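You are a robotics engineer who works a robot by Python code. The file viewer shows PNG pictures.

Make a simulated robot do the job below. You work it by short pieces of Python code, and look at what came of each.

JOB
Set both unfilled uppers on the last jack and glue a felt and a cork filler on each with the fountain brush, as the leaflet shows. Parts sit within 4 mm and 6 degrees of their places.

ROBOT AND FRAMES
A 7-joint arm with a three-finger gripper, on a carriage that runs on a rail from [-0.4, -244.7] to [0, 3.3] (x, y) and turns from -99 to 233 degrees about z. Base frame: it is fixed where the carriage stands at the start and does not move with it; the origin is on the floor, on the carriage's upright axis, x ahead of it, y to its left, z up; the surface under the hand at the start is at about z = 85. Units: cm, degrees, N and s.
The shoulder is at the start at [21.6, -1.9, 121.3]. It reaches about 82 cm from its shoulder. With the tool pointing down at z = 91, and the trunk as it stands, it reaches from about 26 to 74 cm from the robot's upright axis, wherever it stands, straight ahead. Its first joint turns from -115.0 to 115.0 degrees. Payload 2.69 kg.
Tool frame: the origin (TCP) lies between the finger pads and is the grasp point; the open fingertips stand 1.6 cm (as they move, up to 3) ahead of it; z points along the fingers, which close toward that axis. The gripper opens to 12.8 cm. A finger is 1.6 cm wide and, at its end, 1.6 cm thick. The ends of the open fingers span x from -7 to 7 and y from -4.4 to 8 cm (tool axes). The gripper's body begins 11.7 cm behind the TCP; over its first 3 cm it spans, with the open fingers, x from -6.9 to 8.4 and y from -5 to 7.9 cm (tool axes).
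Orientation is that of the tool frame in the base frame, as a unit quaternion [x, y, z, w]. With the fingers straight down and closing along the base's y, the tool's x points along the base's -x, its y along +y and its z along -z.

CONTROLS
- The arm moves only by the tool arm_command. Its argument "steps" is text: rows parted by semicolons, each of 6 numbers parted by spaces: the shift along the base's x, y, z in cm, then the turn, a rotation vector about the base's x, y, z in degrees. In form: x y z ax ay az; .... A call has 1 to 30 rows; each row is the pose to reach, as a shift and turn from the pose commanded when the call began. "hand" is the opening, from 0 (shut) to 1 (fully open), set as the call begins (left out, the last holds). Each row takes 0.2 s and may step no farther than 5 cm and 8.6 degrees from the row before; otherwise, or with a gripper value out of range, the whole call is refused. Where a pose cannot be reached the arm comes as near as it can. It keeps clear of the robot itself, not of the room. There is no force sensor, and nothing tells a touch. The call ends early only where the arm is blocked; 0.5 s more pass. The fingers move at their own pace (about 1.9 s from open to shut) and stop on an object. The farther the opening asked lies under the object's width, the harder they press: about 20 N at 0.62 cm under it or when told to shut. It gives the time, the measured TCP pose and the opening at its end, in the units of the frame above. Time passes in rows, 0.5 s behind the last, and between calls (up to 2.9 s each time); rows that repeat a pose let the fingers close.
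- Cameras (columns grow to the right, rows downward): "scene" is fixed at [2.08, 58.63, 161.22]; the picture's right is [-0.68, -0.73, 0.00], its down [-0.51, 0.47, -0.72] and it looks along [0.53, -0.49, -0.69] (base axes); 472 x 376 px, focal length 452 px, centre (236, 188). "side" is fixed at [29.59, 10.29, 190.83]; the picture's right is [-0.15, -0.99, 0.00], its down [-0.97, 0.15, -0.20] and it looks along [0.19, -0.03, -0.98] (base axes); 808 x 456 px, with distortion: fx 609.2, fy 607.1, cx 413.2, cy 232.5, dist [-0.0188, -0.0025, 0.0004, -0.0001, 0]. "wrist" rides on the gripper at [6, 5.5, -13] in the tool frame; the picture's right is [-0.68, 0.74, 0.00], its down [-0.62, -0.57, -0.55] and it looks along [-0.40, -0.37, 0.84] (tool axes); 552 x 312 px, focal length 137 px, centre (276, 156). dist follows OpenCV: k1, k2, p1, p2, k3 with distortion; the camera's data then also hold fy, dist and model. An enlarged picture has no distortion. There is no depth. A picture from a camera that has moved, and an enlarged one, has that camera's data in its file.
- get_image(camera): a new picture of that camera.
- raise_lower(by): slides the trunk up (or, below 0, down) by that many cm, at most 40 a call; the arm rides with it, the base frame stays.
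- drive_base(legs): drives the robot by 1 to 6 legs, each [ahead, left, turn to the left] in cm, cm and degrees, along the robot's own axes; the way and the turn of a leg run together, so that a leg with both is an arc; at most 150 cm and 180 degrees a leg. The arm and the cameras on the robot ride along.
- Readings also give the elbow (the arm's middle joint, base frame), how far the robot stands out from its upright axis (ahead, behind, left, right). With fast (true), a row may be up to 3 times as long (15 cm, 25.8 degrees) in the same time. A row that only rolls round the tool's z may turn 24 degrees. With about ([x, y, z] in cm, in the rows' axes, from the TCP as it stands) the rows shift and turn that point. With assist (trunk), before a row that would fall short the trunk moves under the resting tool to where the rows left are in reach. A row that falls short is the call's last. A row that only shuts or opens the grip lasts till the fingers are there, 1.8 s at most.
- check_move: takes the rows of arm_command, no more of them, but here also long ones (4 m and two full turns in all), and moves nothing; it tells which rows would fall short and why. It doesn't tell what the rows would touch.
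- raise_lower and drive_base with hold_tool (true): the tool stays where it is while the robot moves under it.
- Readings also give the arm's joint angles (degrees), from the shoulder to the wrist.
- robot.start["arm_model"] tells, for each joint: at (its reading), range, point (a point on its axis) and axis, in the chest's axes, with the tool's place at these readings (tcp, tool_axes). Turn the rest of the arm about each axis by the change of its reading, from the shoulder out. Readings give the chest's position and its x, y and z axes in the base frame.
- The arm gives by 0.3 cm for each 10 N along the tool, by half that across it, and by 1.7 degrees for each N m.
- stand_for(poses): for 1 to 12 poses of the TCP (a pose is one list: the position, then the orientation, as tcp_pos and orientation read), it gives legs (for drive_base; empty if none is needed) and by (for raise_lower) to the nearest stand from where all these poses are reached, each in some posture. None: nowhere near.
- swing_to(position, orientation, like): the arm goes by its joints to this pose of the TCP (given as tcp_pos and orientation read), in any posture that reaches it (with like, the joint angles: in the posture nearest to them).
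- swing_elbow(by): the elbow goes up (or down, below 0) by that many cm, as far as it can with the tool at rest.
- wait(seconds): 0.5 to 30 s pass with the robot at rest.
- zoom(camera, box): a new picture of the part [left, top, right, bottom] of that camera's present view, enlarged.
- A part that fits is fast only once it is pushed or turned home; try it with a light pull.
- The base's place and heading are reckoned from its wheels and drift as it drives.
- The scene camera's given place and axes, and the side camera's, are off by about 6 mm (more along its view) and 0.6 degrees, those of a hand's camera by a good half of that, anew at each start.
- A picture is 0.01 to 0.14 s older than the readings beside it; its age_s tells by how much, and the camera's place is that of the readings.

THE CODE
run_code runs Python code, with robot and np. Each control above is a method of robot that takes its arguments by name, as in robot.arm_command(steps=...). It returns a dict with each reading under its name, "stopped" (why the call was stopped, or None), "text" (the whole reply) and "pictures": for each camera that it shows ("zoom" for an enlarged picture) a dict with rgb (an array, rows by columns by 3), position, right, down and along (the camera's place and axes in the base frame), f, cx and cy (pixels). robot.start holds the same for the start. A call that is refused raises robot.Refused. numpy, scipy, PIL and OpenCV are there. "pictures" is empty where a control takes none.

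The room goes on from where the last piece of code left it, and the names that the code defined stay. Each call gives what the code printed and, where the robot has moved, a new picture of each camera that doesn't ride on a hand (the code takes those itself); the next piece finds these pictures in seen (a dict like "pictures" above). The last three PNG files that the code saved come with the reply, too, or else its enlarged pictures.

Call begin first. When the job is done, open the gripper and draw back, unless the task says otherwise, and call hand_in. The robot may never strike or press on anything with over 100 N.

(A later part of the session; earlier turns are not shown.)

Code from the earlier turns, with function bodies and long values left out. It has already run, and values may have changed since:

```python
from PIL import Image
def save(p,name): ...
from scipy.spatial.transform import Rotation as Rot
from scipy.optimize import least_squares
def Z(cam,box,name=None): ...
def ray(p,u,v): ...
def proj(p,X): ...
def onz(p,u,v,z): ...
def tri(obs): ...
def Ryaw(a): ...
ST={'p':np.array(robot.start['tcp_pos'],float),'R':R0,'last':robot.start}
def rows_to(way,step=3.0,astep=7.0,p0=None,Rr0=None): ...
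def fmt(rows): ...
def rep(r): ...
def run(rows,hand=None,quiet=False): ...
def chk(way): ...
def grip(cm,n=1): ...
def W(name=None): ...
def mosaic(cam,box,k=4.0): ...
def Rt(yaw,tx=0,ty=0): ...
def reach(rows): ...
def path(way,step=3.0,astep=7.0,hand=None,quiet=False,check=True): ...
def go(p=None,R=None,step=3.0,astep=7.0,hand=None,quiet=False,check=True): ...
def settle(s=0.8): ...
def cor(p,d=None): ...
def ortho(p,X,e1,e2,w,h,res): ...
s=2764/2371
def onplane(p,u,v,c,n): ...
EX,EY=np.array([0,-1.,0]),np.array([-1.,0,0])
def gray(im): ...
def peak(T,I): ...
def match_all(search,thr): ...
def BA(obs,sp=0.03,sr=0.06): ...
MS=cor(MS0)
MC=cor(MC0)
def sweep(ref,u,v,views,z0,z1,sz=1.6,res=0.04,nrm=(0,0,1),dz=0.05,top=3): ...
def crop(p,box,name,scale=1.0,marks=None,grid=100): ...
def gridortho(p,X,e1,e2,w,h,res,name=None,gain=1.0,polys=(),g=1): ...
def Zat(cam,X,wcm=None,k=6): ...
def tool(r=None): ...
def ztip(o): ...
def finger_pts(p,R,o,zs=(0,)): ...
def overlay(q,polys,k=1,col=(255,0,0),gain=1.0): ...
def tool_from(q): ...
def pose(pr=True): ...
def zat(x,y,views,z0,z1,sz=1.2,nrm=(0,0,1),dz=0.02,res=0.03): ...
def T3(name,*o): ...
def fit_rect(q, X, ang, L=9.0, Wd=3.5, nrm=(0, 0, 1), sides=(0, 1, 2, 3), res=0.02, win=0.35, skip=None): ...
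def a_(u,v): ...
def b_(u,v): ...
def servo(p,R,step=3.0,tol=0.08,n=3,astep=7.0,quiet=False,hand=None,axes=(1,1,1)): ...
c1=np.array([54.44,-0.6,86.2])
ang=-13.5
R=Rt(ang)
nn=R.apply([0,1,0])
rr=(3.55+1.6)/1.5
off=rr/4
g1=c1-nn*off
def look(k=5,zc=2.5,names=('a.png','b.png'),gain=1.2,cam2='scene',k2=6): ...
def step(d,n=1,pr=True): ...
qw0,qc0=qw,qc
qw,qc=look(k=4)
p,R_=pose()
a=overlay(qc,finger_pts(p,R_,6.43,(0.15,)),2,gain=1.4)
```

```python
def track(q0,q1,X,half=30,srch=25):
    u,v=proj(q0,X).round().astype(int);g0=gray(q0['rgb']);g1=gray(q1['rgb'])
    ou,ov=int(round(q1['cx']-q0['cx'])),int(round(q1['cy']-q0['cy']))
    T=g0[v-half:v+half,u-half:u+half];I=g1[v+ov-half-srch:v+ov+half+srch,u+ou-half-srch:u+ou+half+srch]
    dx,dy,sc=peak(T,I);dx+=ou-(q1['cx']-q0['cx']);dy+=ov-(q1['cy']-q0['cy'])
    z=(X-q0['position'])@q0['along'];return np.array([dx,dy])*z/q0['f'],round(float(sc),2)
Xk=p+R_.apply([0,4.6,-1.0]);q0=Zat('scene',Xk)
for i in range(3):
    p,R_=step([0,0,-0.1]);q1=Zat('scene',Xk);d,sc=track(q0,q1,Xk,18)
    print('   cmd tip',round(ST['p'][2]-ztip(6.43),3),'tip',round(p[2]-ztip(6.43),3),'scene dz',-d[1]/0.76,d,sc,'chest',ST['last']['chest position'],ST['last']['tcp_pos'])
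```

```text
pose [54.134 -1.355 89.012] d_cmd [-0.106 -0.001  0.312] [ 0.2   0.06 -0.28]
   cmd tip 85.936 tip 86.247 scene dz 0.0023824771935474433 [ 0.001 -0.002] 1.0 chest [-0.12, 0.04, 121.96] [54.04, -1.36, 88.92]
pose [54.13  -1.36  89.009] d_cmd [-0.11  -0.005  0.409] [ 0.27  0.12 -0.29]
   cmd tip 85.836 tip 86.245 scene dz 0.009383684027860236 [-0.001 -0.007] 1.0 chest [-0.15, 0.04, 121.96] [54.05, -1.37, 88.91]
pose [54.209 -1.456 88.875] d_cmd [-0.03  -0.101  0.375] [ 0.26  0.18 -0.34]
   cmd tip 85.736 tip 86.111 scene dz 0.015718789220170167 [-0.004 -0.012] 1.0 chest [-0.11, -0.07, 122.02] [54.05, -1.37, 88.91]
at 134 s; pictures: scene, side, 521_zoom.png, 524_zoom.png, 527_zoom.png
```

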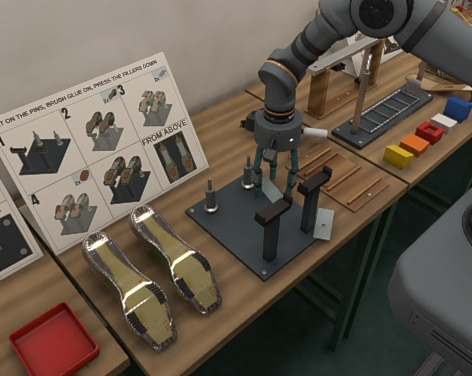

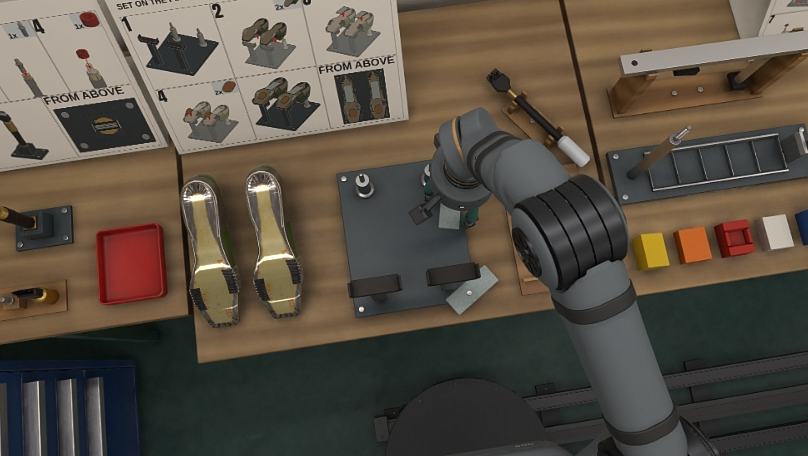

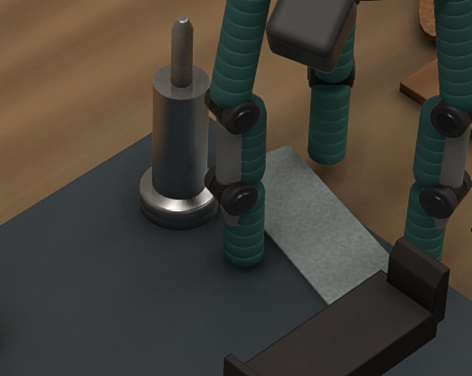

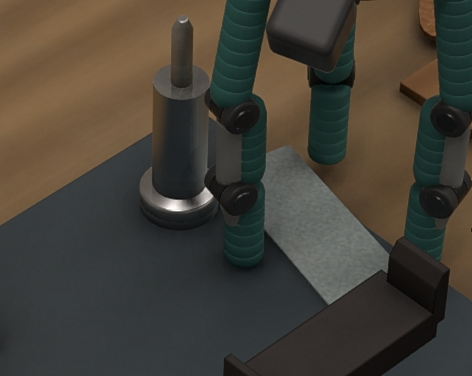

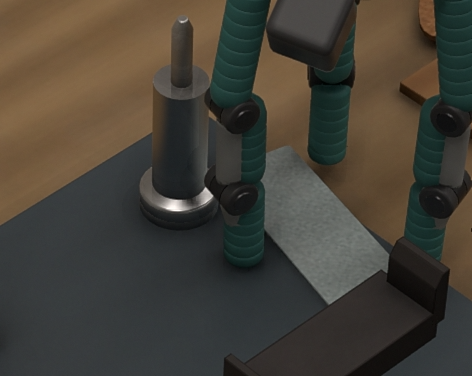

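```python
for i in range(8):
    p,R_=step([0,0,0.1],pr=False);q1=Zat('scene',Xk);d,sc=track(q0,q1,Xk,18)
    print('   cmd tip',round(ST['p'][2]-ztip(6.43),3),'tip',round(p[2]-ztip(6.43),3),'scene dz',round(-d[1]/0.76,3),d,sc,p,ST['last']['tcp_pos'])
    if -d[1]/0.76>0.12: break
Image.fromarray(q1['rgb']).save('a.png')
```

```text
cmd tip 85.836 tip 86.108 scene dz 0.02 [-0.006 -0.015] 0.99 [54.208 -1.453 88.873] [54.05, -1.37, 88.91]
   cmd tip 85.936 tip 86.109 scene dz 0.015 [-0.003 -0.011] 1.0 [54.206 -1.448 88.873] [54.05, -1.37, 88.91]
   cmd tip 86.036 tip 86.118 scene dz 0.01 [-0.    -0.007] 1.0 [54.202 -1.45  88.882] [54.04, -1.37, 88.92]
   cmd tip 86.136 tip 86.133 scene dz 0.003 [ 0.    -0.002] 1.0 [54.11  -1.362 88.897] [54.04, -1.36, 88.92]
   cmd tip 86.236 tip 86.15 scene dz -0.002 [0.01  0.002] 1.0 [54.087 -1.37  88.914] [54.02, -1.36, 88.93]
   cmd tip 86.336 tip 86.168 scene dz 0.009 [ 0.028 -0.007] 1.0 [54.179 -1.412 88.933] [54.02, -1.36, 88.94]
   cmd tip 86.436 tip 86.329 scene dz 0.124 [ 0.031 -0.094] 0.99 [54.118 -1.386 89.093] [54.01, -1.37, 89.0]
at 138 s; pictures: scene, side, a.png
```

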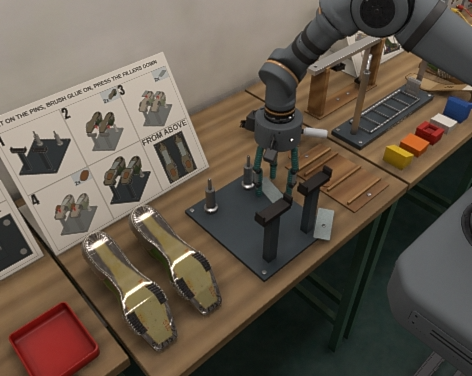

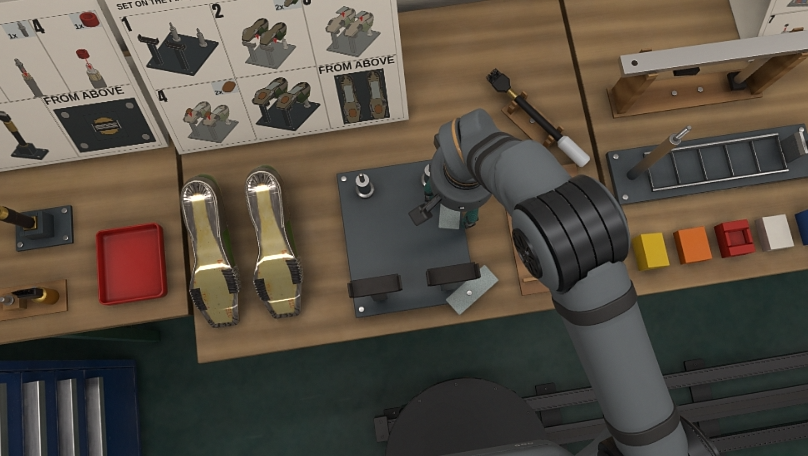

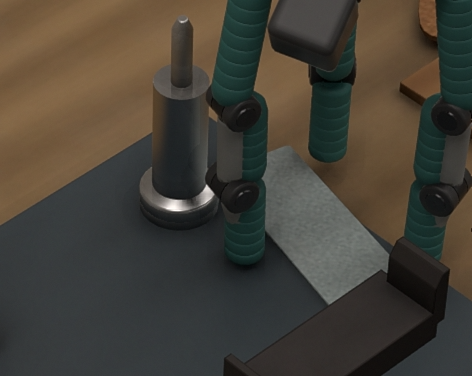

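```python
ST['p']=ST['p']+[-0.1,-0.04,-0.19]
_zt=ztip
def ztip(o): return _zt(o)+0.08
print(ST['p'])
step([0.05,0,88.93-ST['p'][2]])
grip(4.9);settle(0.5);print(ST['last']['opening'])
look(k=4,names=('a.png',))
step([0,0,1.0],3);print(ST['last']['opening'])
qw,qc=look(k=4,names=('b.png',))
```

```text
[54.14  -1.395 89.01 ]
pose [54.313 -1.228 88.98 ] d_cmd [0.123 0.167 0.05 ] [ 0.1  -0.15 -0.27]
t 139.3 tcp [54.29 -1.32 89.05] err [0.1   0.075 0.12 ] rerr [ 0.11 -0.01 -0.17] open 5.32 J [62.6, -79.6, 58.8, 85.4, -10.5, 41.6, 19.8] stop None
5.32
pose [54.283 -1.462 89.923] d_cmd [ 0.094 -0.067 -0.007] [ 0.08 -0.15 -0.27]
5.32
at 141 s; pictures: scene, side, a.png, b.png
```

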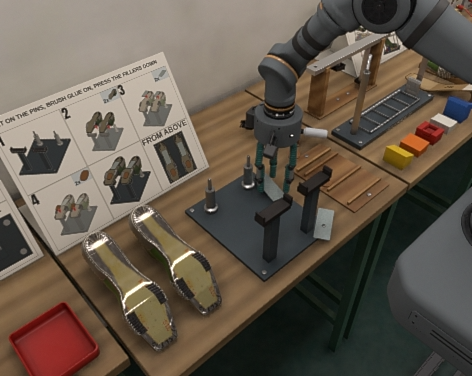

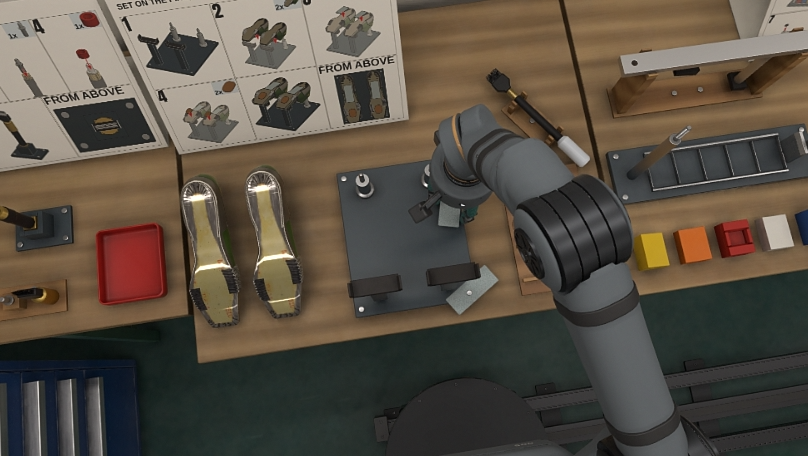

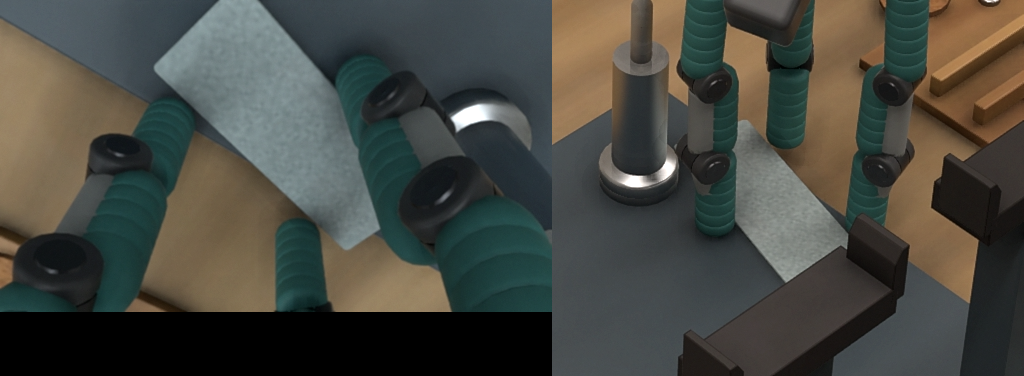

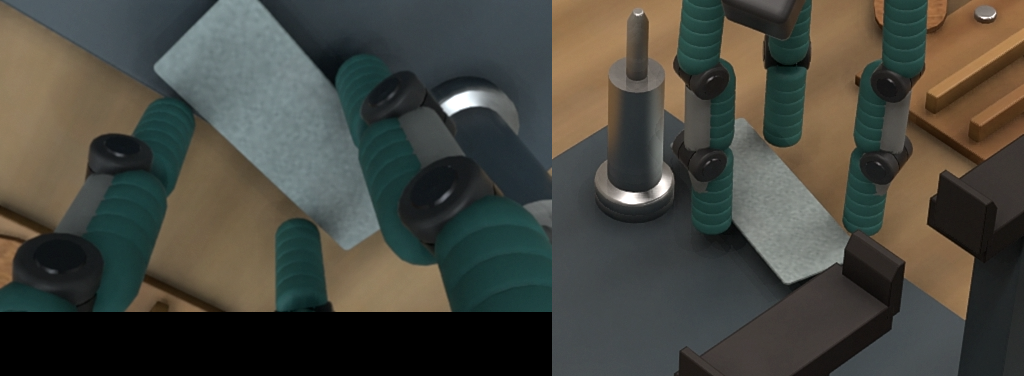

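```python
def held_rect(q,zt,L=9.1,Wd=3.55,c=(0,0.86),ang=0,**kw):
    p,R=tool_from(q);Ri=R.inv();t=dict(q)
    # express camera in a frame with x=-tool x, y=tool y, z=-tool z
    F=np.diag([-1,1,-1.]);t.update(position=F@Ri.apply(q['position']-p),right=F@Ri.apply(q['right']),down=F@Ri.apply(q['down']),along=F@Ri.apply(q['along']))
    return fit_rect(t,[c[0],c[1],-zt],ang,L,Wd,**kw)
print(held_rect(qw,2.78))
path([([54.2,-1.5,93],Rt(-13.5)),([52,-14,93],Rt(0)),([42.05,-14.06,92],Rt(0))],step=2.5)
go([42.05,-14.06,89.9],Rt(0),step=1);settle(0.5);pose()
qw,qc=look(k=4);print(held_rect(qw,2.78))
```

```text
(array([ 0.108,  0.951, -2.78 ]), np.float64(-0.27), np.float64(9.1), np.float64(3.57), 65, 0.003)
t 143.9 tcp [ 42.13 -13.94  92.17] err [0.08 0.12 0.17] rerr [ 0.23  0.23 -0.23] open 5.32 J [83.5, -86.1, 41.8, 114.4, -6.5, 27.7, -4.7] stop None
t 144.8 tcp [ 42.13 -13.97  89.9 ] err [0.08 0.09 0.  ] rerr [ 0.23  0.11 -0.23] open 5.32 J [83.6, -86.2, 45.5, 113.9, -5.6, 24.0, -3.7] stop None
pose [ 42.197 -14.077  90.019] d_cmd [ 0.147 -0.017  0.119] [ 0.13  0.08 -0.25]
(array([ 0.107,  0.951, -2.78 ]), np.float64(-0.18), np.float64(9.1), np.float64(3.57), 67, 0.003)
at 145 s; pictures: scene, side, a.png
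```

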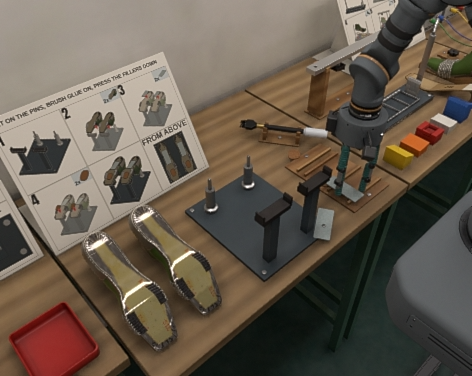

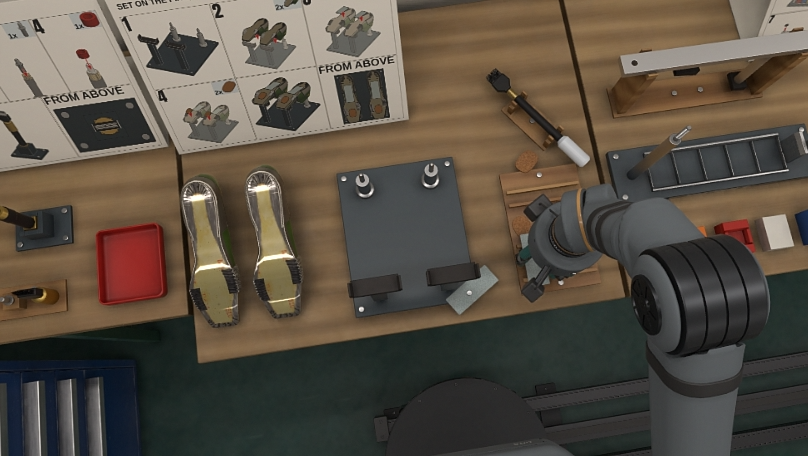

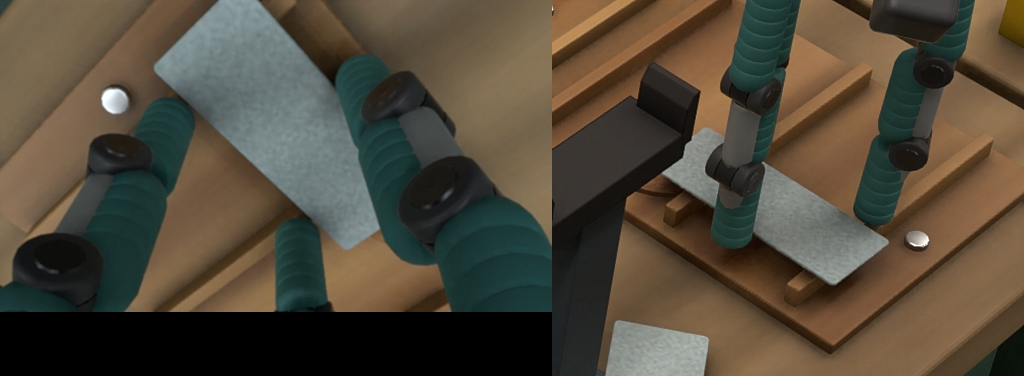

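```python
def probe(d,n,Xt=(0,4.2,-1.0),half=18,frac=0.45,cam='scene',pr=True):
    # step along d until the tracked tool point stops following
    p,R=pose(False);Xk=p+R.apply(Xt);q0=Zat(cam,Xk);d=np.array(d,float)
    z=(Xk-q0['position'])@q0['along'];e=(proj(q0,Xk+d)-proj(q0,Xk))*z/q0['f'];last=0
    for i in range(n):
        step(d,pr=False);q1=Zat(cam,Xk);m,sc=track(q0,q1,Xk,half,srch=40)
        got=(m@e)/(e@e)
        if pr: print('  cmd',ST['p'],'followed',round(got*np.linalg.norm(d),3),'of',round((i+1)*np.linalg.norm(d),3),'side',round(float(m[0]*e[1]-m[1]*e[0])/np.linalg.norm(e),3),sc)
        if got-last<frac and (i+1)-got>0.7: return True,((i+1)-got)*np.linalg.norm(d)
        last=got
    return False,((i+1)-got)*np.linalg.norm(d)
print(probe([0,0,-0.15],6));pose()
```

```text
cmd [ 42.05 -14.06  89.75] followed 0.202 of 0.15 side 0.005 1.0
  cmd [ 42.05 -14.06  89.6 ] followed 0.317 of 0.3 side -0.019 1.0
  cmd [ 42.05 -14.06  89.45] followed 0.448 of 0.45 side 0.0 1.0
  cmd [ 42.05 -14.06  89.3 ] followed 0.482 of 0.6 side -0.007 1.0
(True, np.float64(0.11820546417298325))
pose [ 42.21  -13.964  89.599] d_cmd [0.16  0.096 0.299] [-0.04 -0.15 -0.24]
at 147 s; pictures: scene, side, 584_zoom.png, 587_zoom.png, 590_zoom.png
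```

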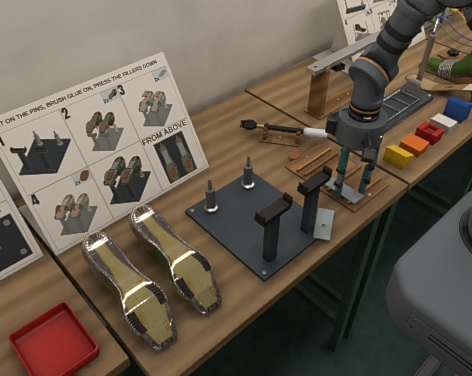

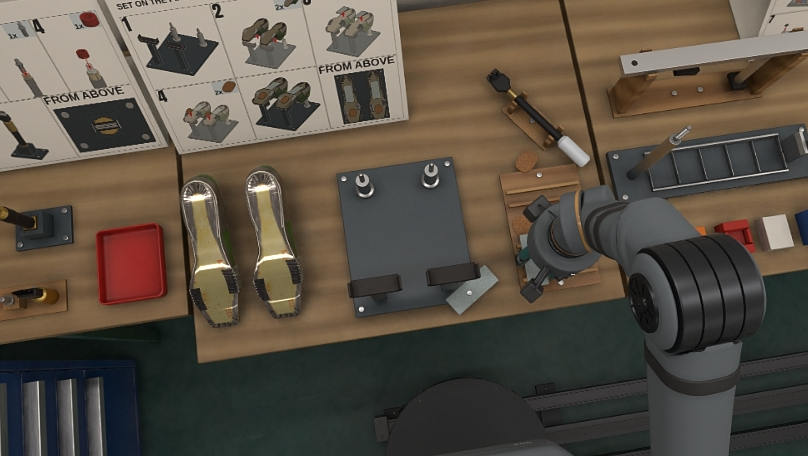

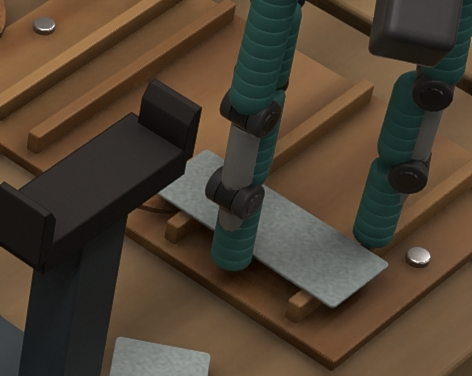

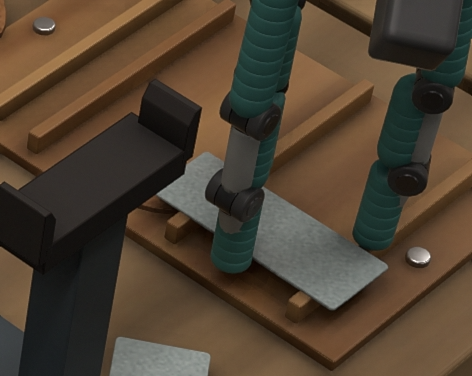

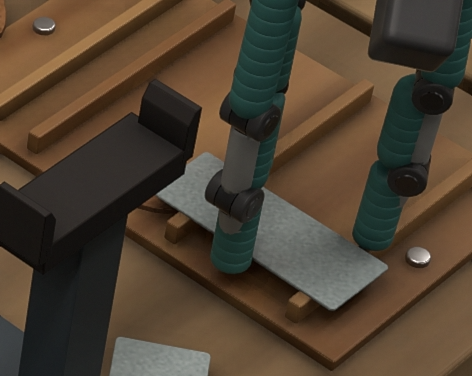

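```python
step([0,0,0.14],pr=False);grip(6.4)
go([42.05,-14.06,96],step=1.5)
go([47,-14,97],Rt(-75));go([47,-14,97],Rt(-147.4),hand=5.2/12.8)
u2=np.array([np.cos(np.radians(-57.4)),np.sin(np.radians(-57.4)),0]);n2=np.cross([0,0,1],u2)
R2=Rot.from_rotvec(n2*5,degrees=True)*Rt(-147.4);print(R2.apply([0,0,-1]))
pin2=np.array([38.82,-1.69,85.97])+3.8*u2
g2=pin2-R2.apply([0,-1.495,ztip(4.4)]);print(g2)
go(g2+2.5*u2+[0,0,5],R2)
go(g2+0.7*u2+[0,0,2],R2,step=1);settle(0.5);pose()
qw,qc=look(k=4)
q=Zat('scene',[41,-4,101],k=5);save(q,'b.png')
```

```text
t 148.3 tcp [ 42.05 -13.89  89.49] err [0.   0.17 0.05] rerr [-0.11  0.   -0.23] open 6.44 J [83.7, -86.4, 46.3, 113.9, -5.7, 22.9, -2.9] stop None
t 149.9 tcp [ 42.07 -13.95  96.13] err [0.02 0.11 0.13] rerr [ 0.    0.   -0.23] open 6.44 J [81.5, -84.0, 34.5, 115.9, -8.6, 34.3, -6.2] stop None
t 152.5 tcp [ 47.05 -13.95  97.04] err [0.05 0.05 0.04] rerr [ 0.05  0.25 -0.21] open 6.44 J [74.3, -76.2, 37.2, 106.2, -11.1, 42.7, 66.1] stop None
t 155.1 tcp [ 47.01 -13.92  97.05] err [0.01 0.08 0.05] rerr [-0.08 -0.14 -0.55] open 5.25 J [73.5, -75.4, 36.7, 107.4, -11.0, 41.6, 139.1] stop None
[ 0.047 -0.073  0.996]
[41.809 -6.363 88.788]
t 156.1 tcp [43.2  -8.57 93.74] err [ 0.044 -0.101 -0.048] rerr [-0.34 -0.01  0.07] open 5.25 J [74.3, -82.2, 39.6, 113.6, 0.0, 33.9, 138.9] stop None
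t 157.3 tcp [42.18 -6.79 90.91] err [-0.006  0.163  0.122] rerr [-0.15  0.16  0.07] open 5.25 J [74.8, -85.6, 43.9, 115.2, 4.4, 27.0, 140.9] stop None
pose [42.221 -6.773 90.918] d_cmd [0.035 0.18  0.13 ] [-0.14  0.1   0.  ]
at 158 s; pictures: scene, side, a.png, b.png
```

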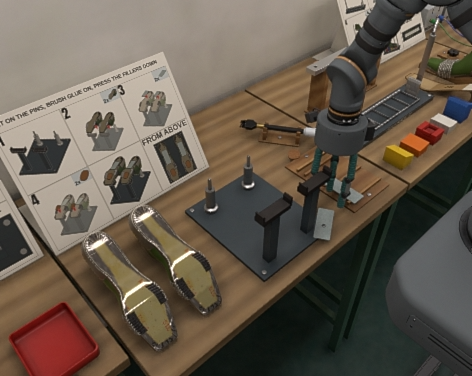

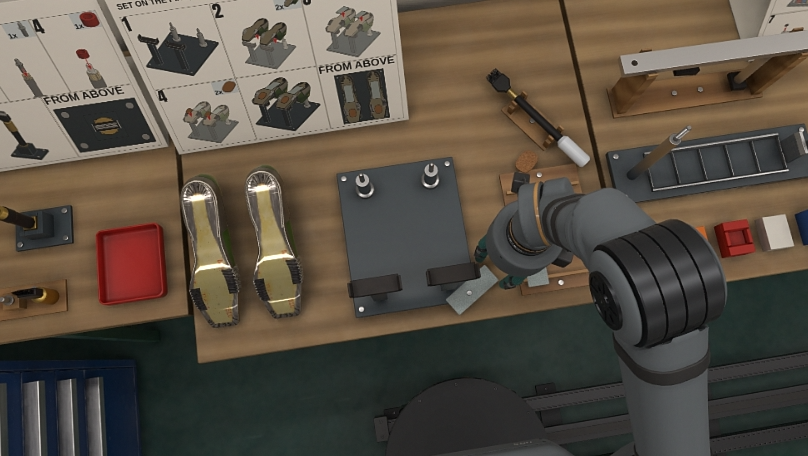

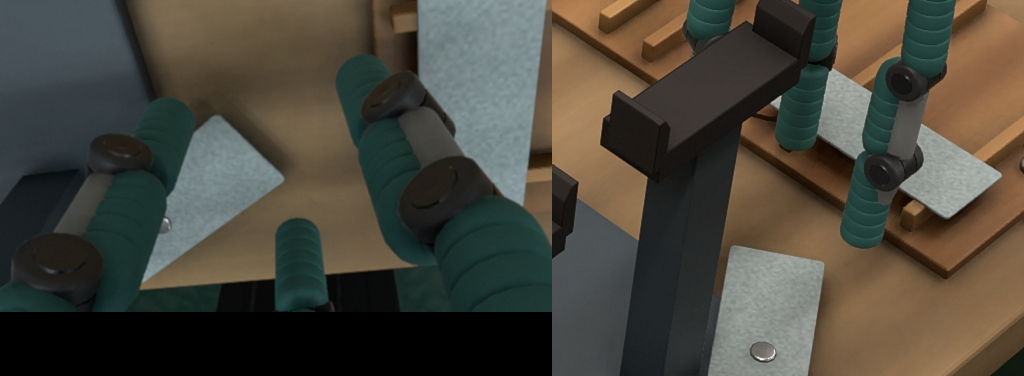

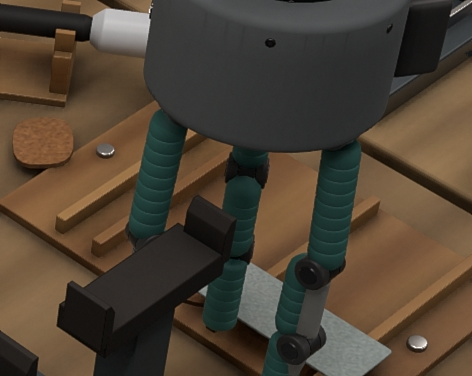

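```python
ST['p']=ST['p']+[0.03,0.12,0.1]
go(g2+[0,0,1.4],R2,step=0.7);go(g2+[0,0,0.6],R2,step=0.4);settle(0.5);p,R_=pose()
qw,qc=look(k=4)
f=fit_rect(qw,[38.82,-1.69,86.2],-57.4,9.11,3.55,sides=(0,2,3),skip=lambda C:(C-[38.82,-1.69,0])@u2<2.5);print(f)
fp=finger_pts(p-[0,0,0.6],R_,5.25,(0,))
gridortho(qw,[42,-5.5,86.2],EX,EY,12,9,0.02,'b.png',1.3,polys=fp)
```

```text
t 158.6 tcp [41.91 -6.31 90.14] err [ 0.101  0.053 -0.048] rerr [-0.15  0.16  0.07] open 5.25 J [75.0, -86.7, 44.9, 115.6, 5.7, 25.3, 141.2] stop None
t 159.4 tcp [41.65 -6.27 89.21] err [-0.159  0.093 -0.178] rerr [-0.15  0.16  0.07] open 5.25 J [75.2, -87.0, 46.4, 115.3, 6.8, 23.9, 140.9] stop None
pose [41.875 -6.175 89.395] d_cmd [0.066 0.189 0.007] [-0.17  0.09 -0.03]
(array([38.893, -1.572, 86.2  ]), np.float64(-57.83), np.float64(9.08), np.float64(3.58), 23, 0.002)
at 160 s; pictures: scene, side, a.png, b.png
```

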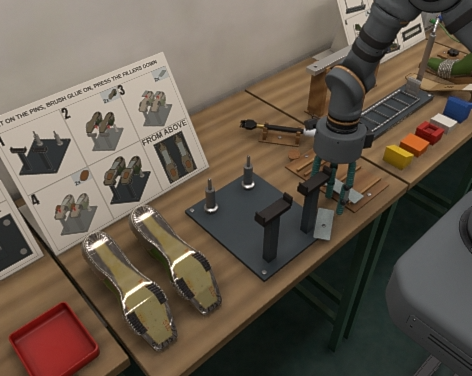

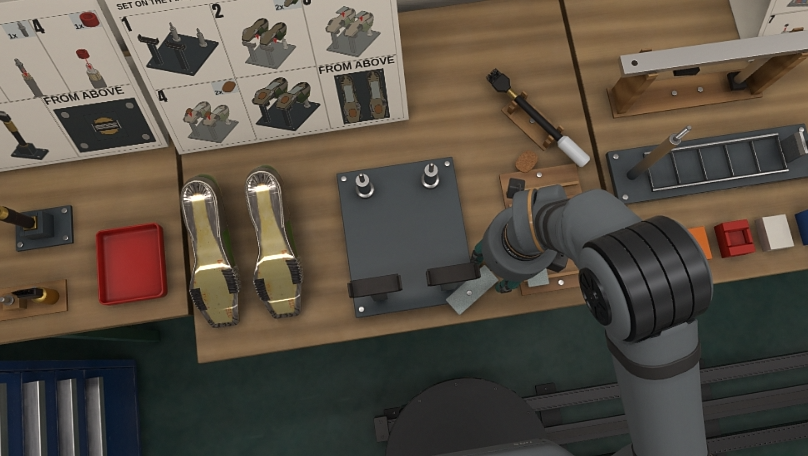

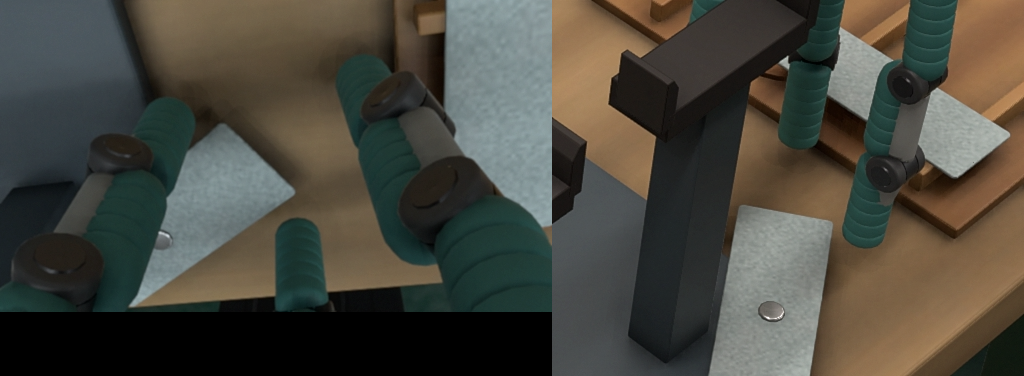

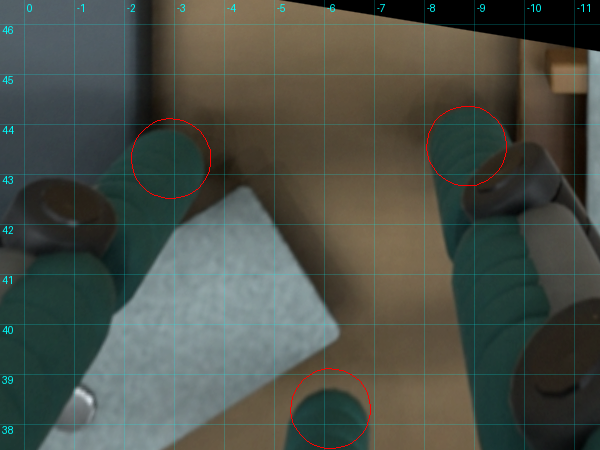

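```python
step([0,-0.12,-0.3],pr=False)
print(probe([0,0,-0.15],2,Xt=(-3.9,-2.3,-1.0)));pose()
grip(3.9);settle(0.5);print(ST['last']['opening'])
step([0,0,0.6],3);print(ST['last']['opening'])
qw,qc=look(k=4,k2=5)
```

```text
cmd [41.809 -6.483 88.938] followed 0.063 of 0.15 side -0.025 0.96
  cmd [41.809 -6.483 88.788] followed 0.196 of 0.3 side -0.02 0.77
(False, np.float64(0.10405405453817593))
pose [41.905 -6.5   88.743] d_cmd [ 0.096 -0.017 -0.045] [-0.1   0.12  0.04]
t 162.7 tcp [41.86 -6.49 88.71] err [ 0.051 -0.007 -0.078] rerr [-0.12  0.05  0.07] open 4.31 J [75.4, -86.9, 47.4, 115.0, 7.5, 23.0, 140.4] stop None
4.31
pose [41.777 -6.488 89.332] d_cmd [-0.032 -0.004 -0.056] [-0.17  0.13 -0.07]
4.31
at 164 s; pictures: scene, side, a.png
```

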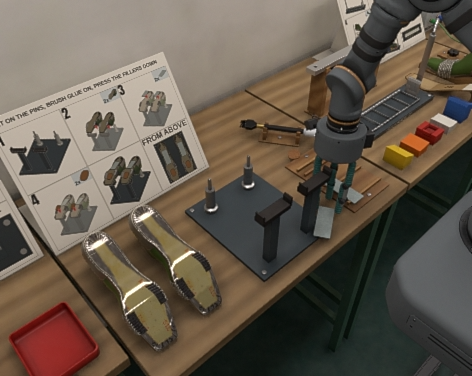

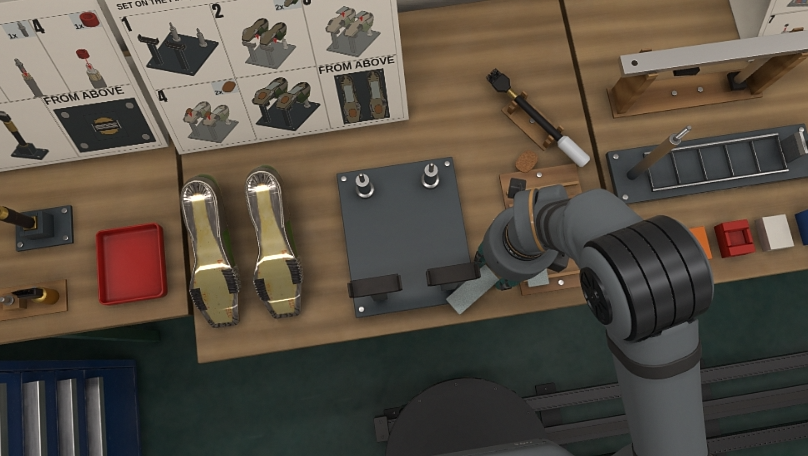

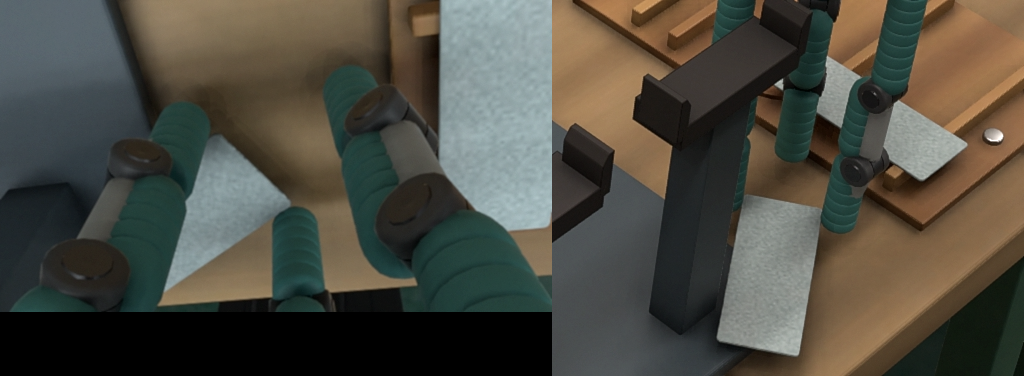

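```python
T3('post',(MS,2245*s,745*s),(MC,1768,463))
p0=ST['p'].copy()
R2b=Rot.from_rotvec([0,0,57.4],degrees=True)*R2
g2b=np.array([42.45+3.8,-20.6,86.42])-R2b.apply([0,-1.495,ztip(4.4)]);print(g2b)
path([(p0-0.6*n2+0.3*u2+[0,0,0.8],R2),(p0-0.8*n2+3*u2+[0,0,2.5],R2),(p0-0.8*n2+8*u2+[0,0,3],R2)],step=1.0)
go(g2b+[0,0,3],R2b,step=1.5,astep=5)
go(g2b+[0,0,0.8],R2b,step=0.8);settle(0.5);pose()
qw,qc=look(k=4,k2=5)
```

```text
post [ 54.456 -33.019  86.955] [0.02, 0.02]
[ 47.997 -20.6    89.238]
t 166.8 tcp [ 45.54 -13.67  92.36] err [ 0.095 -0.016 -0.028] rerr [-0.04  0.19  0.07] open 4.31 J [73.7, -72.7, 43.9, 108.3, -1.2, 35.9, 130.2] stop None
t 169.6 tcp [ 47.96 -20.61  92.26] err [-0.037 -0.01   0.022] rerr [ 0.08 -0.38 -0.08] open 4.31 J [71.5, -63.3, 48.5, 97.6, -12.7, 44.8, 71.0] stop None
t 170.7 tcp [ 47.98 -20.52  89.92] err [-0.017  0.08  -0.118] rerr [-0.   -0.46 -0.08] open 4.31 J [71.6, -63.3, 51.8, 97.2, -11.8, 41.4, 72.2] stop None
pose [ 47.889 -20.676  89.986] d_cmd [-0.108 -0.076 -0.053] [-0.08 -0.28 -0.28]
at 171 s; pictures: scene, side, a.png
```

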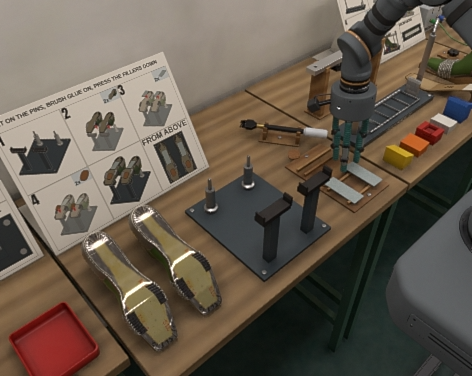

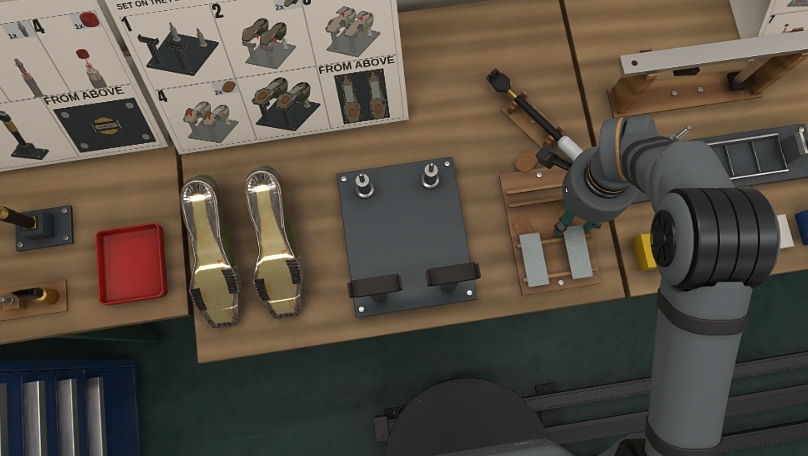

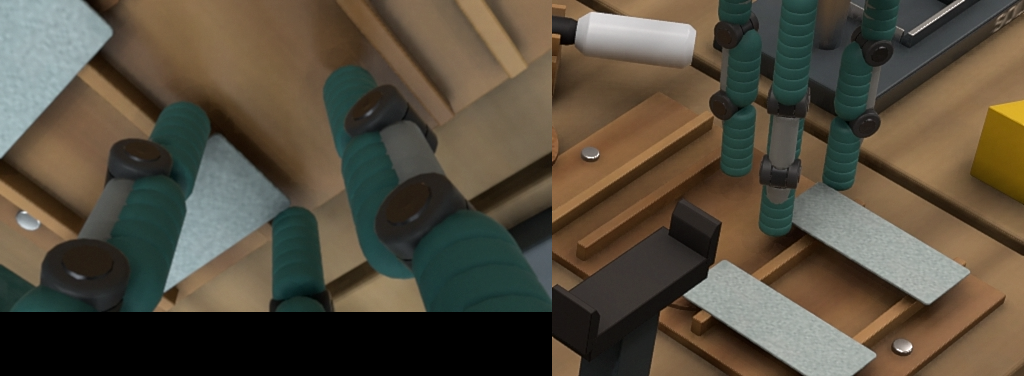

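```python
go(g2b+[0.08,0,0.08],R2b,step=0.3);settle(0.5);pose()
grip(4.9);go(ST['p']+[0,0,4],step=1)
go([48,-14,106],Rt(-30),hand=1)
go([49,6,110],Rt(42));go([50,14,108],Rt(110));settle(1)
V4=cor(mosaic('wrist',[140,40,416,230],6))
go([50,14,108],Rt(150));settle(1)
V5=cor(mosaic('wrist',[140,40,416,230],6))
E1=np.array([-1.,0,0]);E2=np.array([0,0,-1.])
a=gridortho(V4,[51,27,91],E1,E2,30,16,0.035,None,1.5);b=gridortho(V5,[51,27,91],E1,E2,30,16,0.035,None,1.5)
Image.fromarray(np.vstack([np.array(a),np.array(b)])).save('a.png')
```

```text
t 172.1 tcp [ 48.   -20.6   89.33] err [-0.077  0.     0.012] rerr [-0.   -0.3  -0.08] open 4.31 J [71.4, -63.1, 52.9, 96.9, -11.7, 40.6, 72.5] stop None
pose [ 48.13  -20.666  89.36 ] d_cmd [ 0.052 -0.066  0.041] [-0.19 -0.17 -0.14]
t 173.2 tcp [ 47.99 -20.64  89.21] err [-0.087 -0.04  -0.108] rerr [-0.08 -0.06 -0.08] open 4.89 J [71.3, -63.1, 53.1, 96.8, -11.8, 40.5, 72.6] stop None
t 174.5 tcp [ 47.97 -20.63  93.28] err [-0.107 -0.03  -0.038] rerr [-0.09 -0.22 -0.24] open 4.89 J [70.6, -62.3, 46.6, 98.4, -13.2, 46.2, 70.7] stop None
t 177.0 tcp [ 47.95 -14.03 105.84] err [-0.05 -0.03 -0.16] rerr [0.14 0.08 0.09] open 12.8 J [67.7, -68.3, 25.5, 102.3, -16.4, 61.3, 14.0] stop None
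t 179.7 tcp [ 48.94   5.95 110.03] err [-0.06 -0.05  0.03] rerr [-0.08  0.21 -0.06] open 12.8 J [49.3, -78.0, 24.6, 93.0, -20.5, 73.7, -33.9] stop None
t 182.1 tcp [ 49.96  14.22 107.99] err [-0.04  0.22 -0.01] rerr [-0.28  0.2  -0.05] open 12.8 J [37.6, -74.5, 30.1, 88.8, -20.1, 72.2, -93.0] stop None
t 184.6 tcp [ 50.04  13.93 108.06] err [ 0.04 -0.07  0.06] rerr [-0.   0.   0.2] open 12.8 J [36.3, -73.0, 29.1, 90.5, -19.7, 71.1, -133.1] stop None
at 186 s; pictures: scene, side, a.png
```

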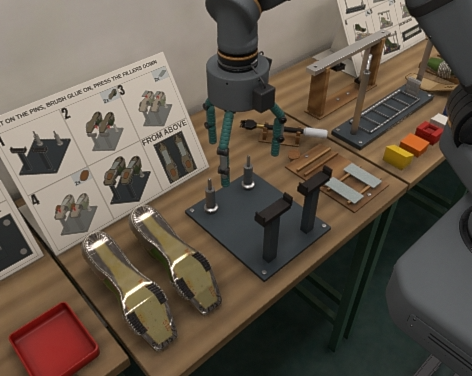

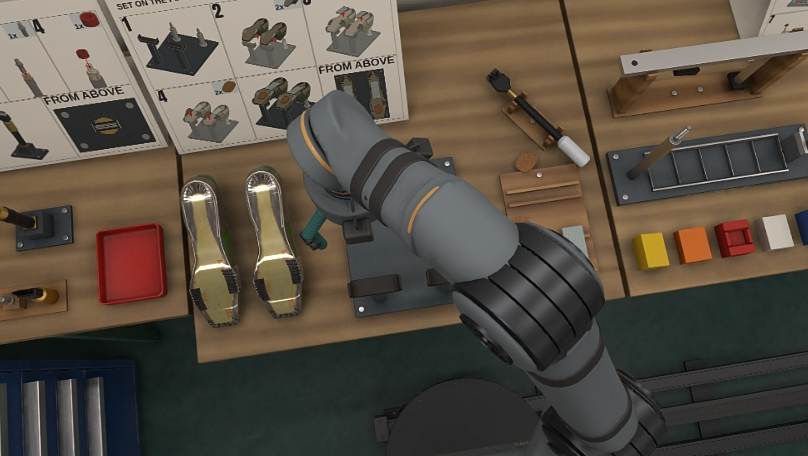

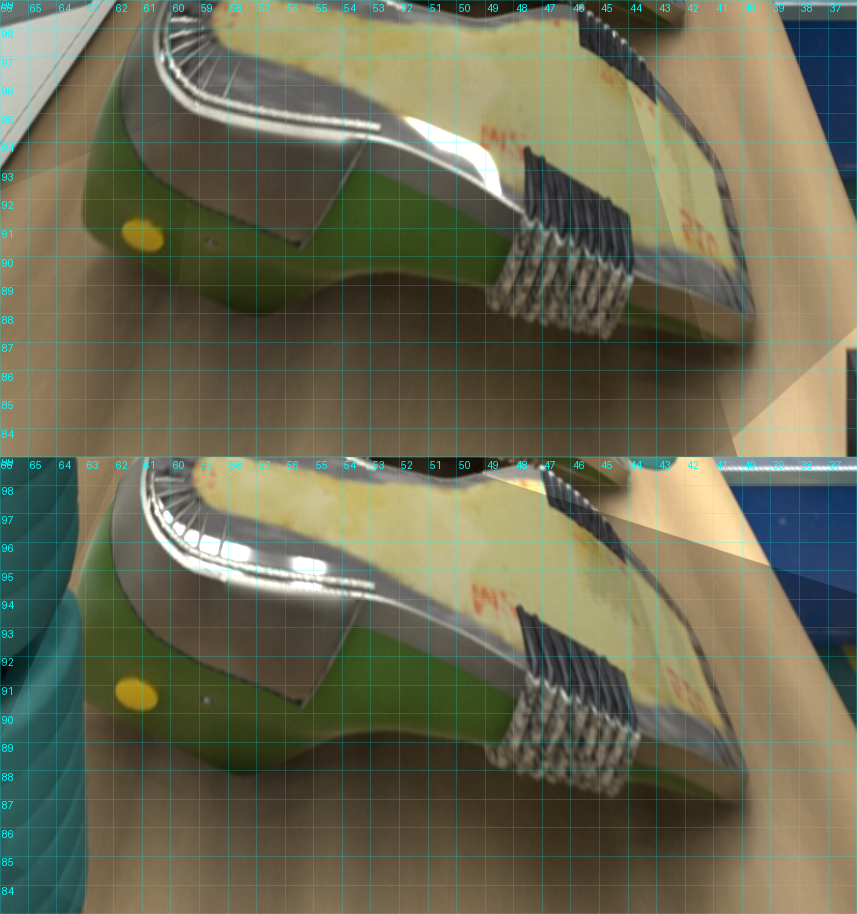

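```python
print(proj(V4,[[62,30,95.5],[39,29,87]]))
crop(V4,(130,120,1180,720),'a.png',1.0)
crop(MS,(690,790,1040,1600),'b.png',1.3)
crop(MC,(620,800,1140,1400),'c.png',1.7)
```

```text
[[ 707.72   897.733]
 [1164.231  607.938]]
at 186 s; pictures: a.png, b.png, c.png
```

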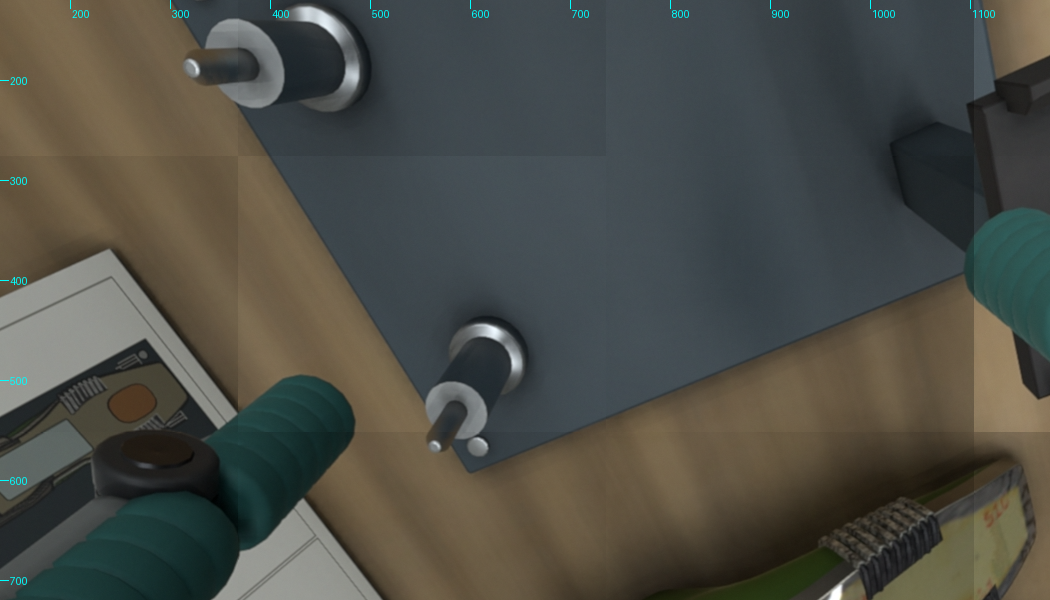

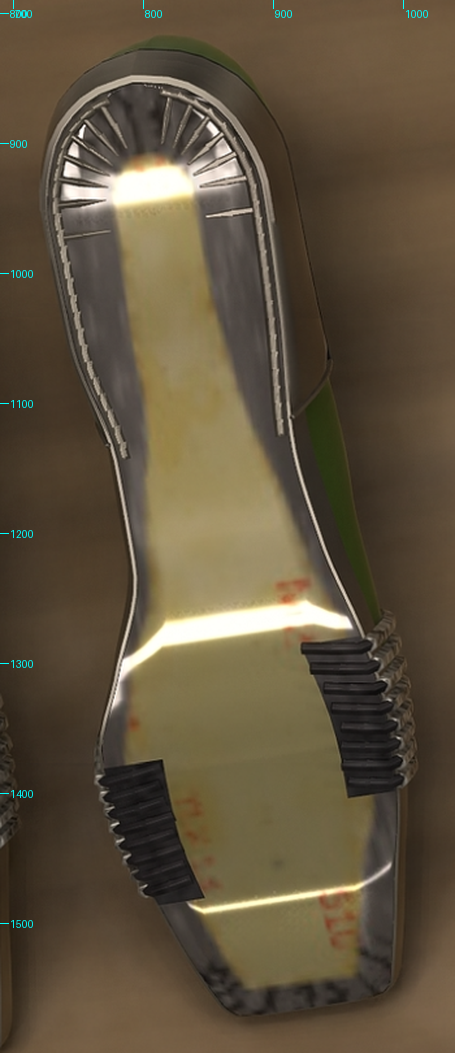

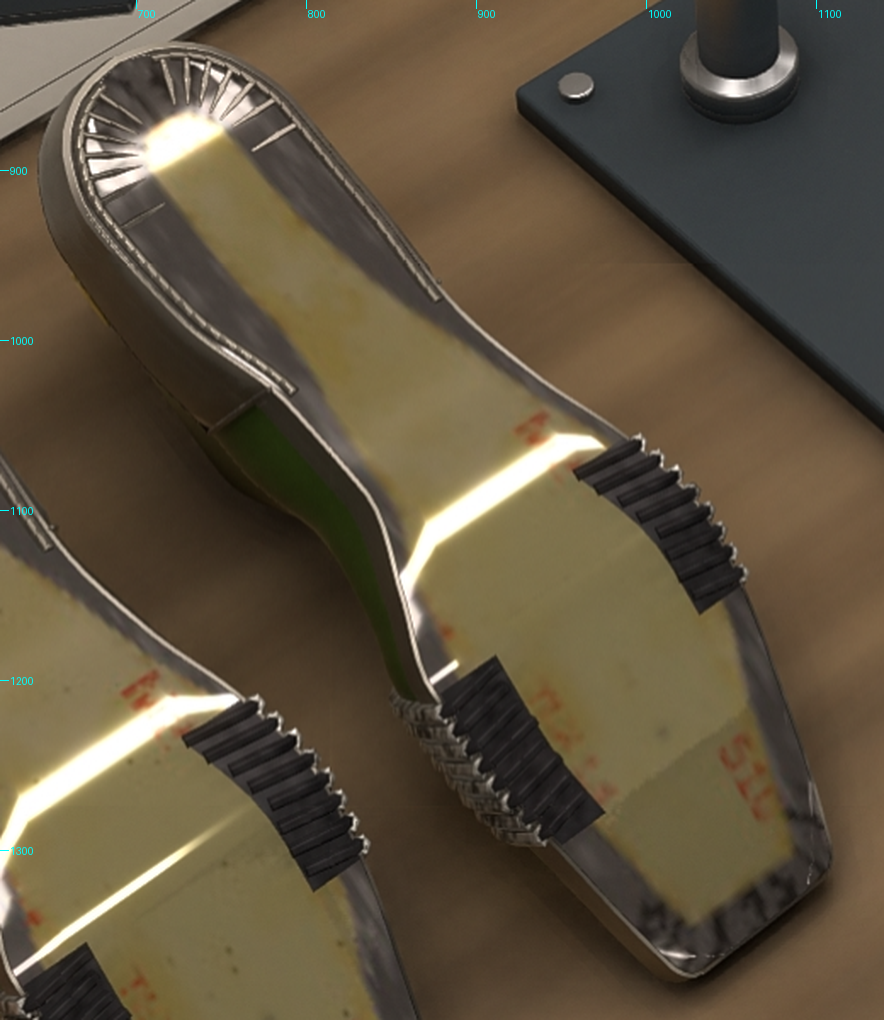

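```python
def b_(u,v): return (MS,690+u/1.3,790+v/1.3)
def c_(u,v): return (MC,620+u/1.7,800+v/1.7)
FE={'pLb':((163,760),(497,656),(200,649)),'pLf':((204,897),(605,812),(204,779)),'pRb':((301,644),(573,472),(329,573)),'pRf':((347,797),(700,613),(340,708)),
'stL':((125,457),(295,391),(207,406)),'stR':((281,434),(438,299),(335,406)),'crL':((110,231),(163,205),(225,226)),'crR':((207,216),(253,151),(302,226)),
'toeL':((240,1015),(690,978),(200,903)),'toeR':((389,990),(829,876),(331,902)),'ctrR':((331,360),None,None),'dot':((277,863),(663,732),None),'red':((133,723),(447,633),None),'txtR':((293,585),(533,425),None)}
SA={}
for k,(a,b,l) in FE.items():
    if b is None: continue
    X,e=tri([b_(*a),c_(*b)]);SA[k]=X
    print(k,X,e,None if l is None else (round(61.83-(l[1]-126.5)/31.88,2),round(17.46-(l[0]-152.5)/31.9,2)))
ks=['pLb','pLf','pRb','pRf','stL','stR','crL','crR','toeL','toeR']
A=np.array([SA[k] for k in ks]);B=np.array([(61.83-(FE[k][2][1]-126.5)/31.88,17.46-(FE[k][2][0]-152.5)/31.9) for k in ks])
for th in [16,20,22,24,26,28,30,32]:
    def f(x): return ((Rot.from_euler('y',th,degrees=True)*Rot.from_euler('zx',x[:2],degrees=True)).apply(A)[:,:2]+x[2:4]-B).ravel()
    so=least_squares(lambda x:np.r_[f(x),x[1]*0.01],np.zeros(4));print(th,so.x,np.sqrt((so.fun**2).mean()).round(3),so.fun[:-1:2].round(2))
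T3('shoulderL',(MS,1113*s,766*s),(MC,1051,743));T3('shoulderR',(MS,1401*s,724*s),(MC,1242,629))
```

```text
pLb [45.381 32.207 91.442] [0.01, 0.01] (45.44, 15.97)
pLf [42.029 32.071 89.04 ] [0.0, 0.0] (41.36, 15.85)
pRb [47.68  28.216 92.263] [0.01, 0.01] (47.82, 11.93)
pRf [43.842 27.813 90.492] [0.02, 0.02] (43.59, 11.58)
stL [52.964 31.908 93.4  ] [0.01, 0.01] (53.06, 15.75)
stR [52.952 27.9   93.417] [0.01, 0.01] (53.06, 11.74)
crL [58.613 31.416 94.635] [0.01, 0.01] (58.71, 15.19)
crR [58.612 28.912 94.653] [0.0, 0.0] (58.71, 12.77)
toeL [39.176 32.174 85.877] [0.04, 0.04] (37.47, 15.97)
toeR [39.212 28.169 85.635] [0.0, 0.0] (37.5, 11.86)
dot [42.557 30.    89.445] [0.02, 0.02] None
red [46.383 32.781 91.8  ] [0.02, 0.02] None
txtR [49.167 28.185 92.549] [0.02, 0.02] None
16 [  0.342   0.207 -23.474 -16.174] 0.104 [-0.24 -0.05 -0.17 -0.11 -0.03 -0.02  0.09  0.11  0.23  0.18]
20 [  0.314   0.166 -28.502 -16.216] 0.064 [-0.16 -0.05 -0.08 -0.06  0.02  0.03  0.1   0.12  0.08  0.01]
22 [  0.311   0.169 -30.876 -16.209] 0.053 [-0.11 -0.04 -0.04 -0.03  0.03  0.04  0.09  0.1   0.02 -0.06]
24 [  0.314   0.183 -33.154 -16.189] 0.048 [-0.06 -0.02  0.    0.01  0.04  0.05  0.06  0.07 -0.03 -0.11]
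26 [  0.321   0.205 -35.334 -16.161] 0.051 [-0.01 -0.    0.04  0.05  0.04  0.05  0.01  0.03 -0.06 -0.15]
28 [  0.331   0.229 -37.413 -16.13 ] 0.063 [ 0.04  0.03  0.09  0.1   0.03  0.04 -0.04 -0.03 -0.08 -0.18]
30 [  0.341   0.252 -39.388 -16.102] 0.083 [ 0.1   0.07  0.13  0.15  0.02  0.03 -0.11 -0.1  -0.09 -0.2 ]
32 [  0.351   0.269 -41.258 -16.082] 0.109 [ 0.16  0.12  0.17  0.21  0.    0.01 -0.2  -0.18 -0.09 -0.21]
shoulderL [59.051 13.964 92.786] [0.01, 0.01]
shoulderR [59.069  2.392 92.634] [0.0, 0.0]
at 186 s; pictures: none, as the robot has not moved
```

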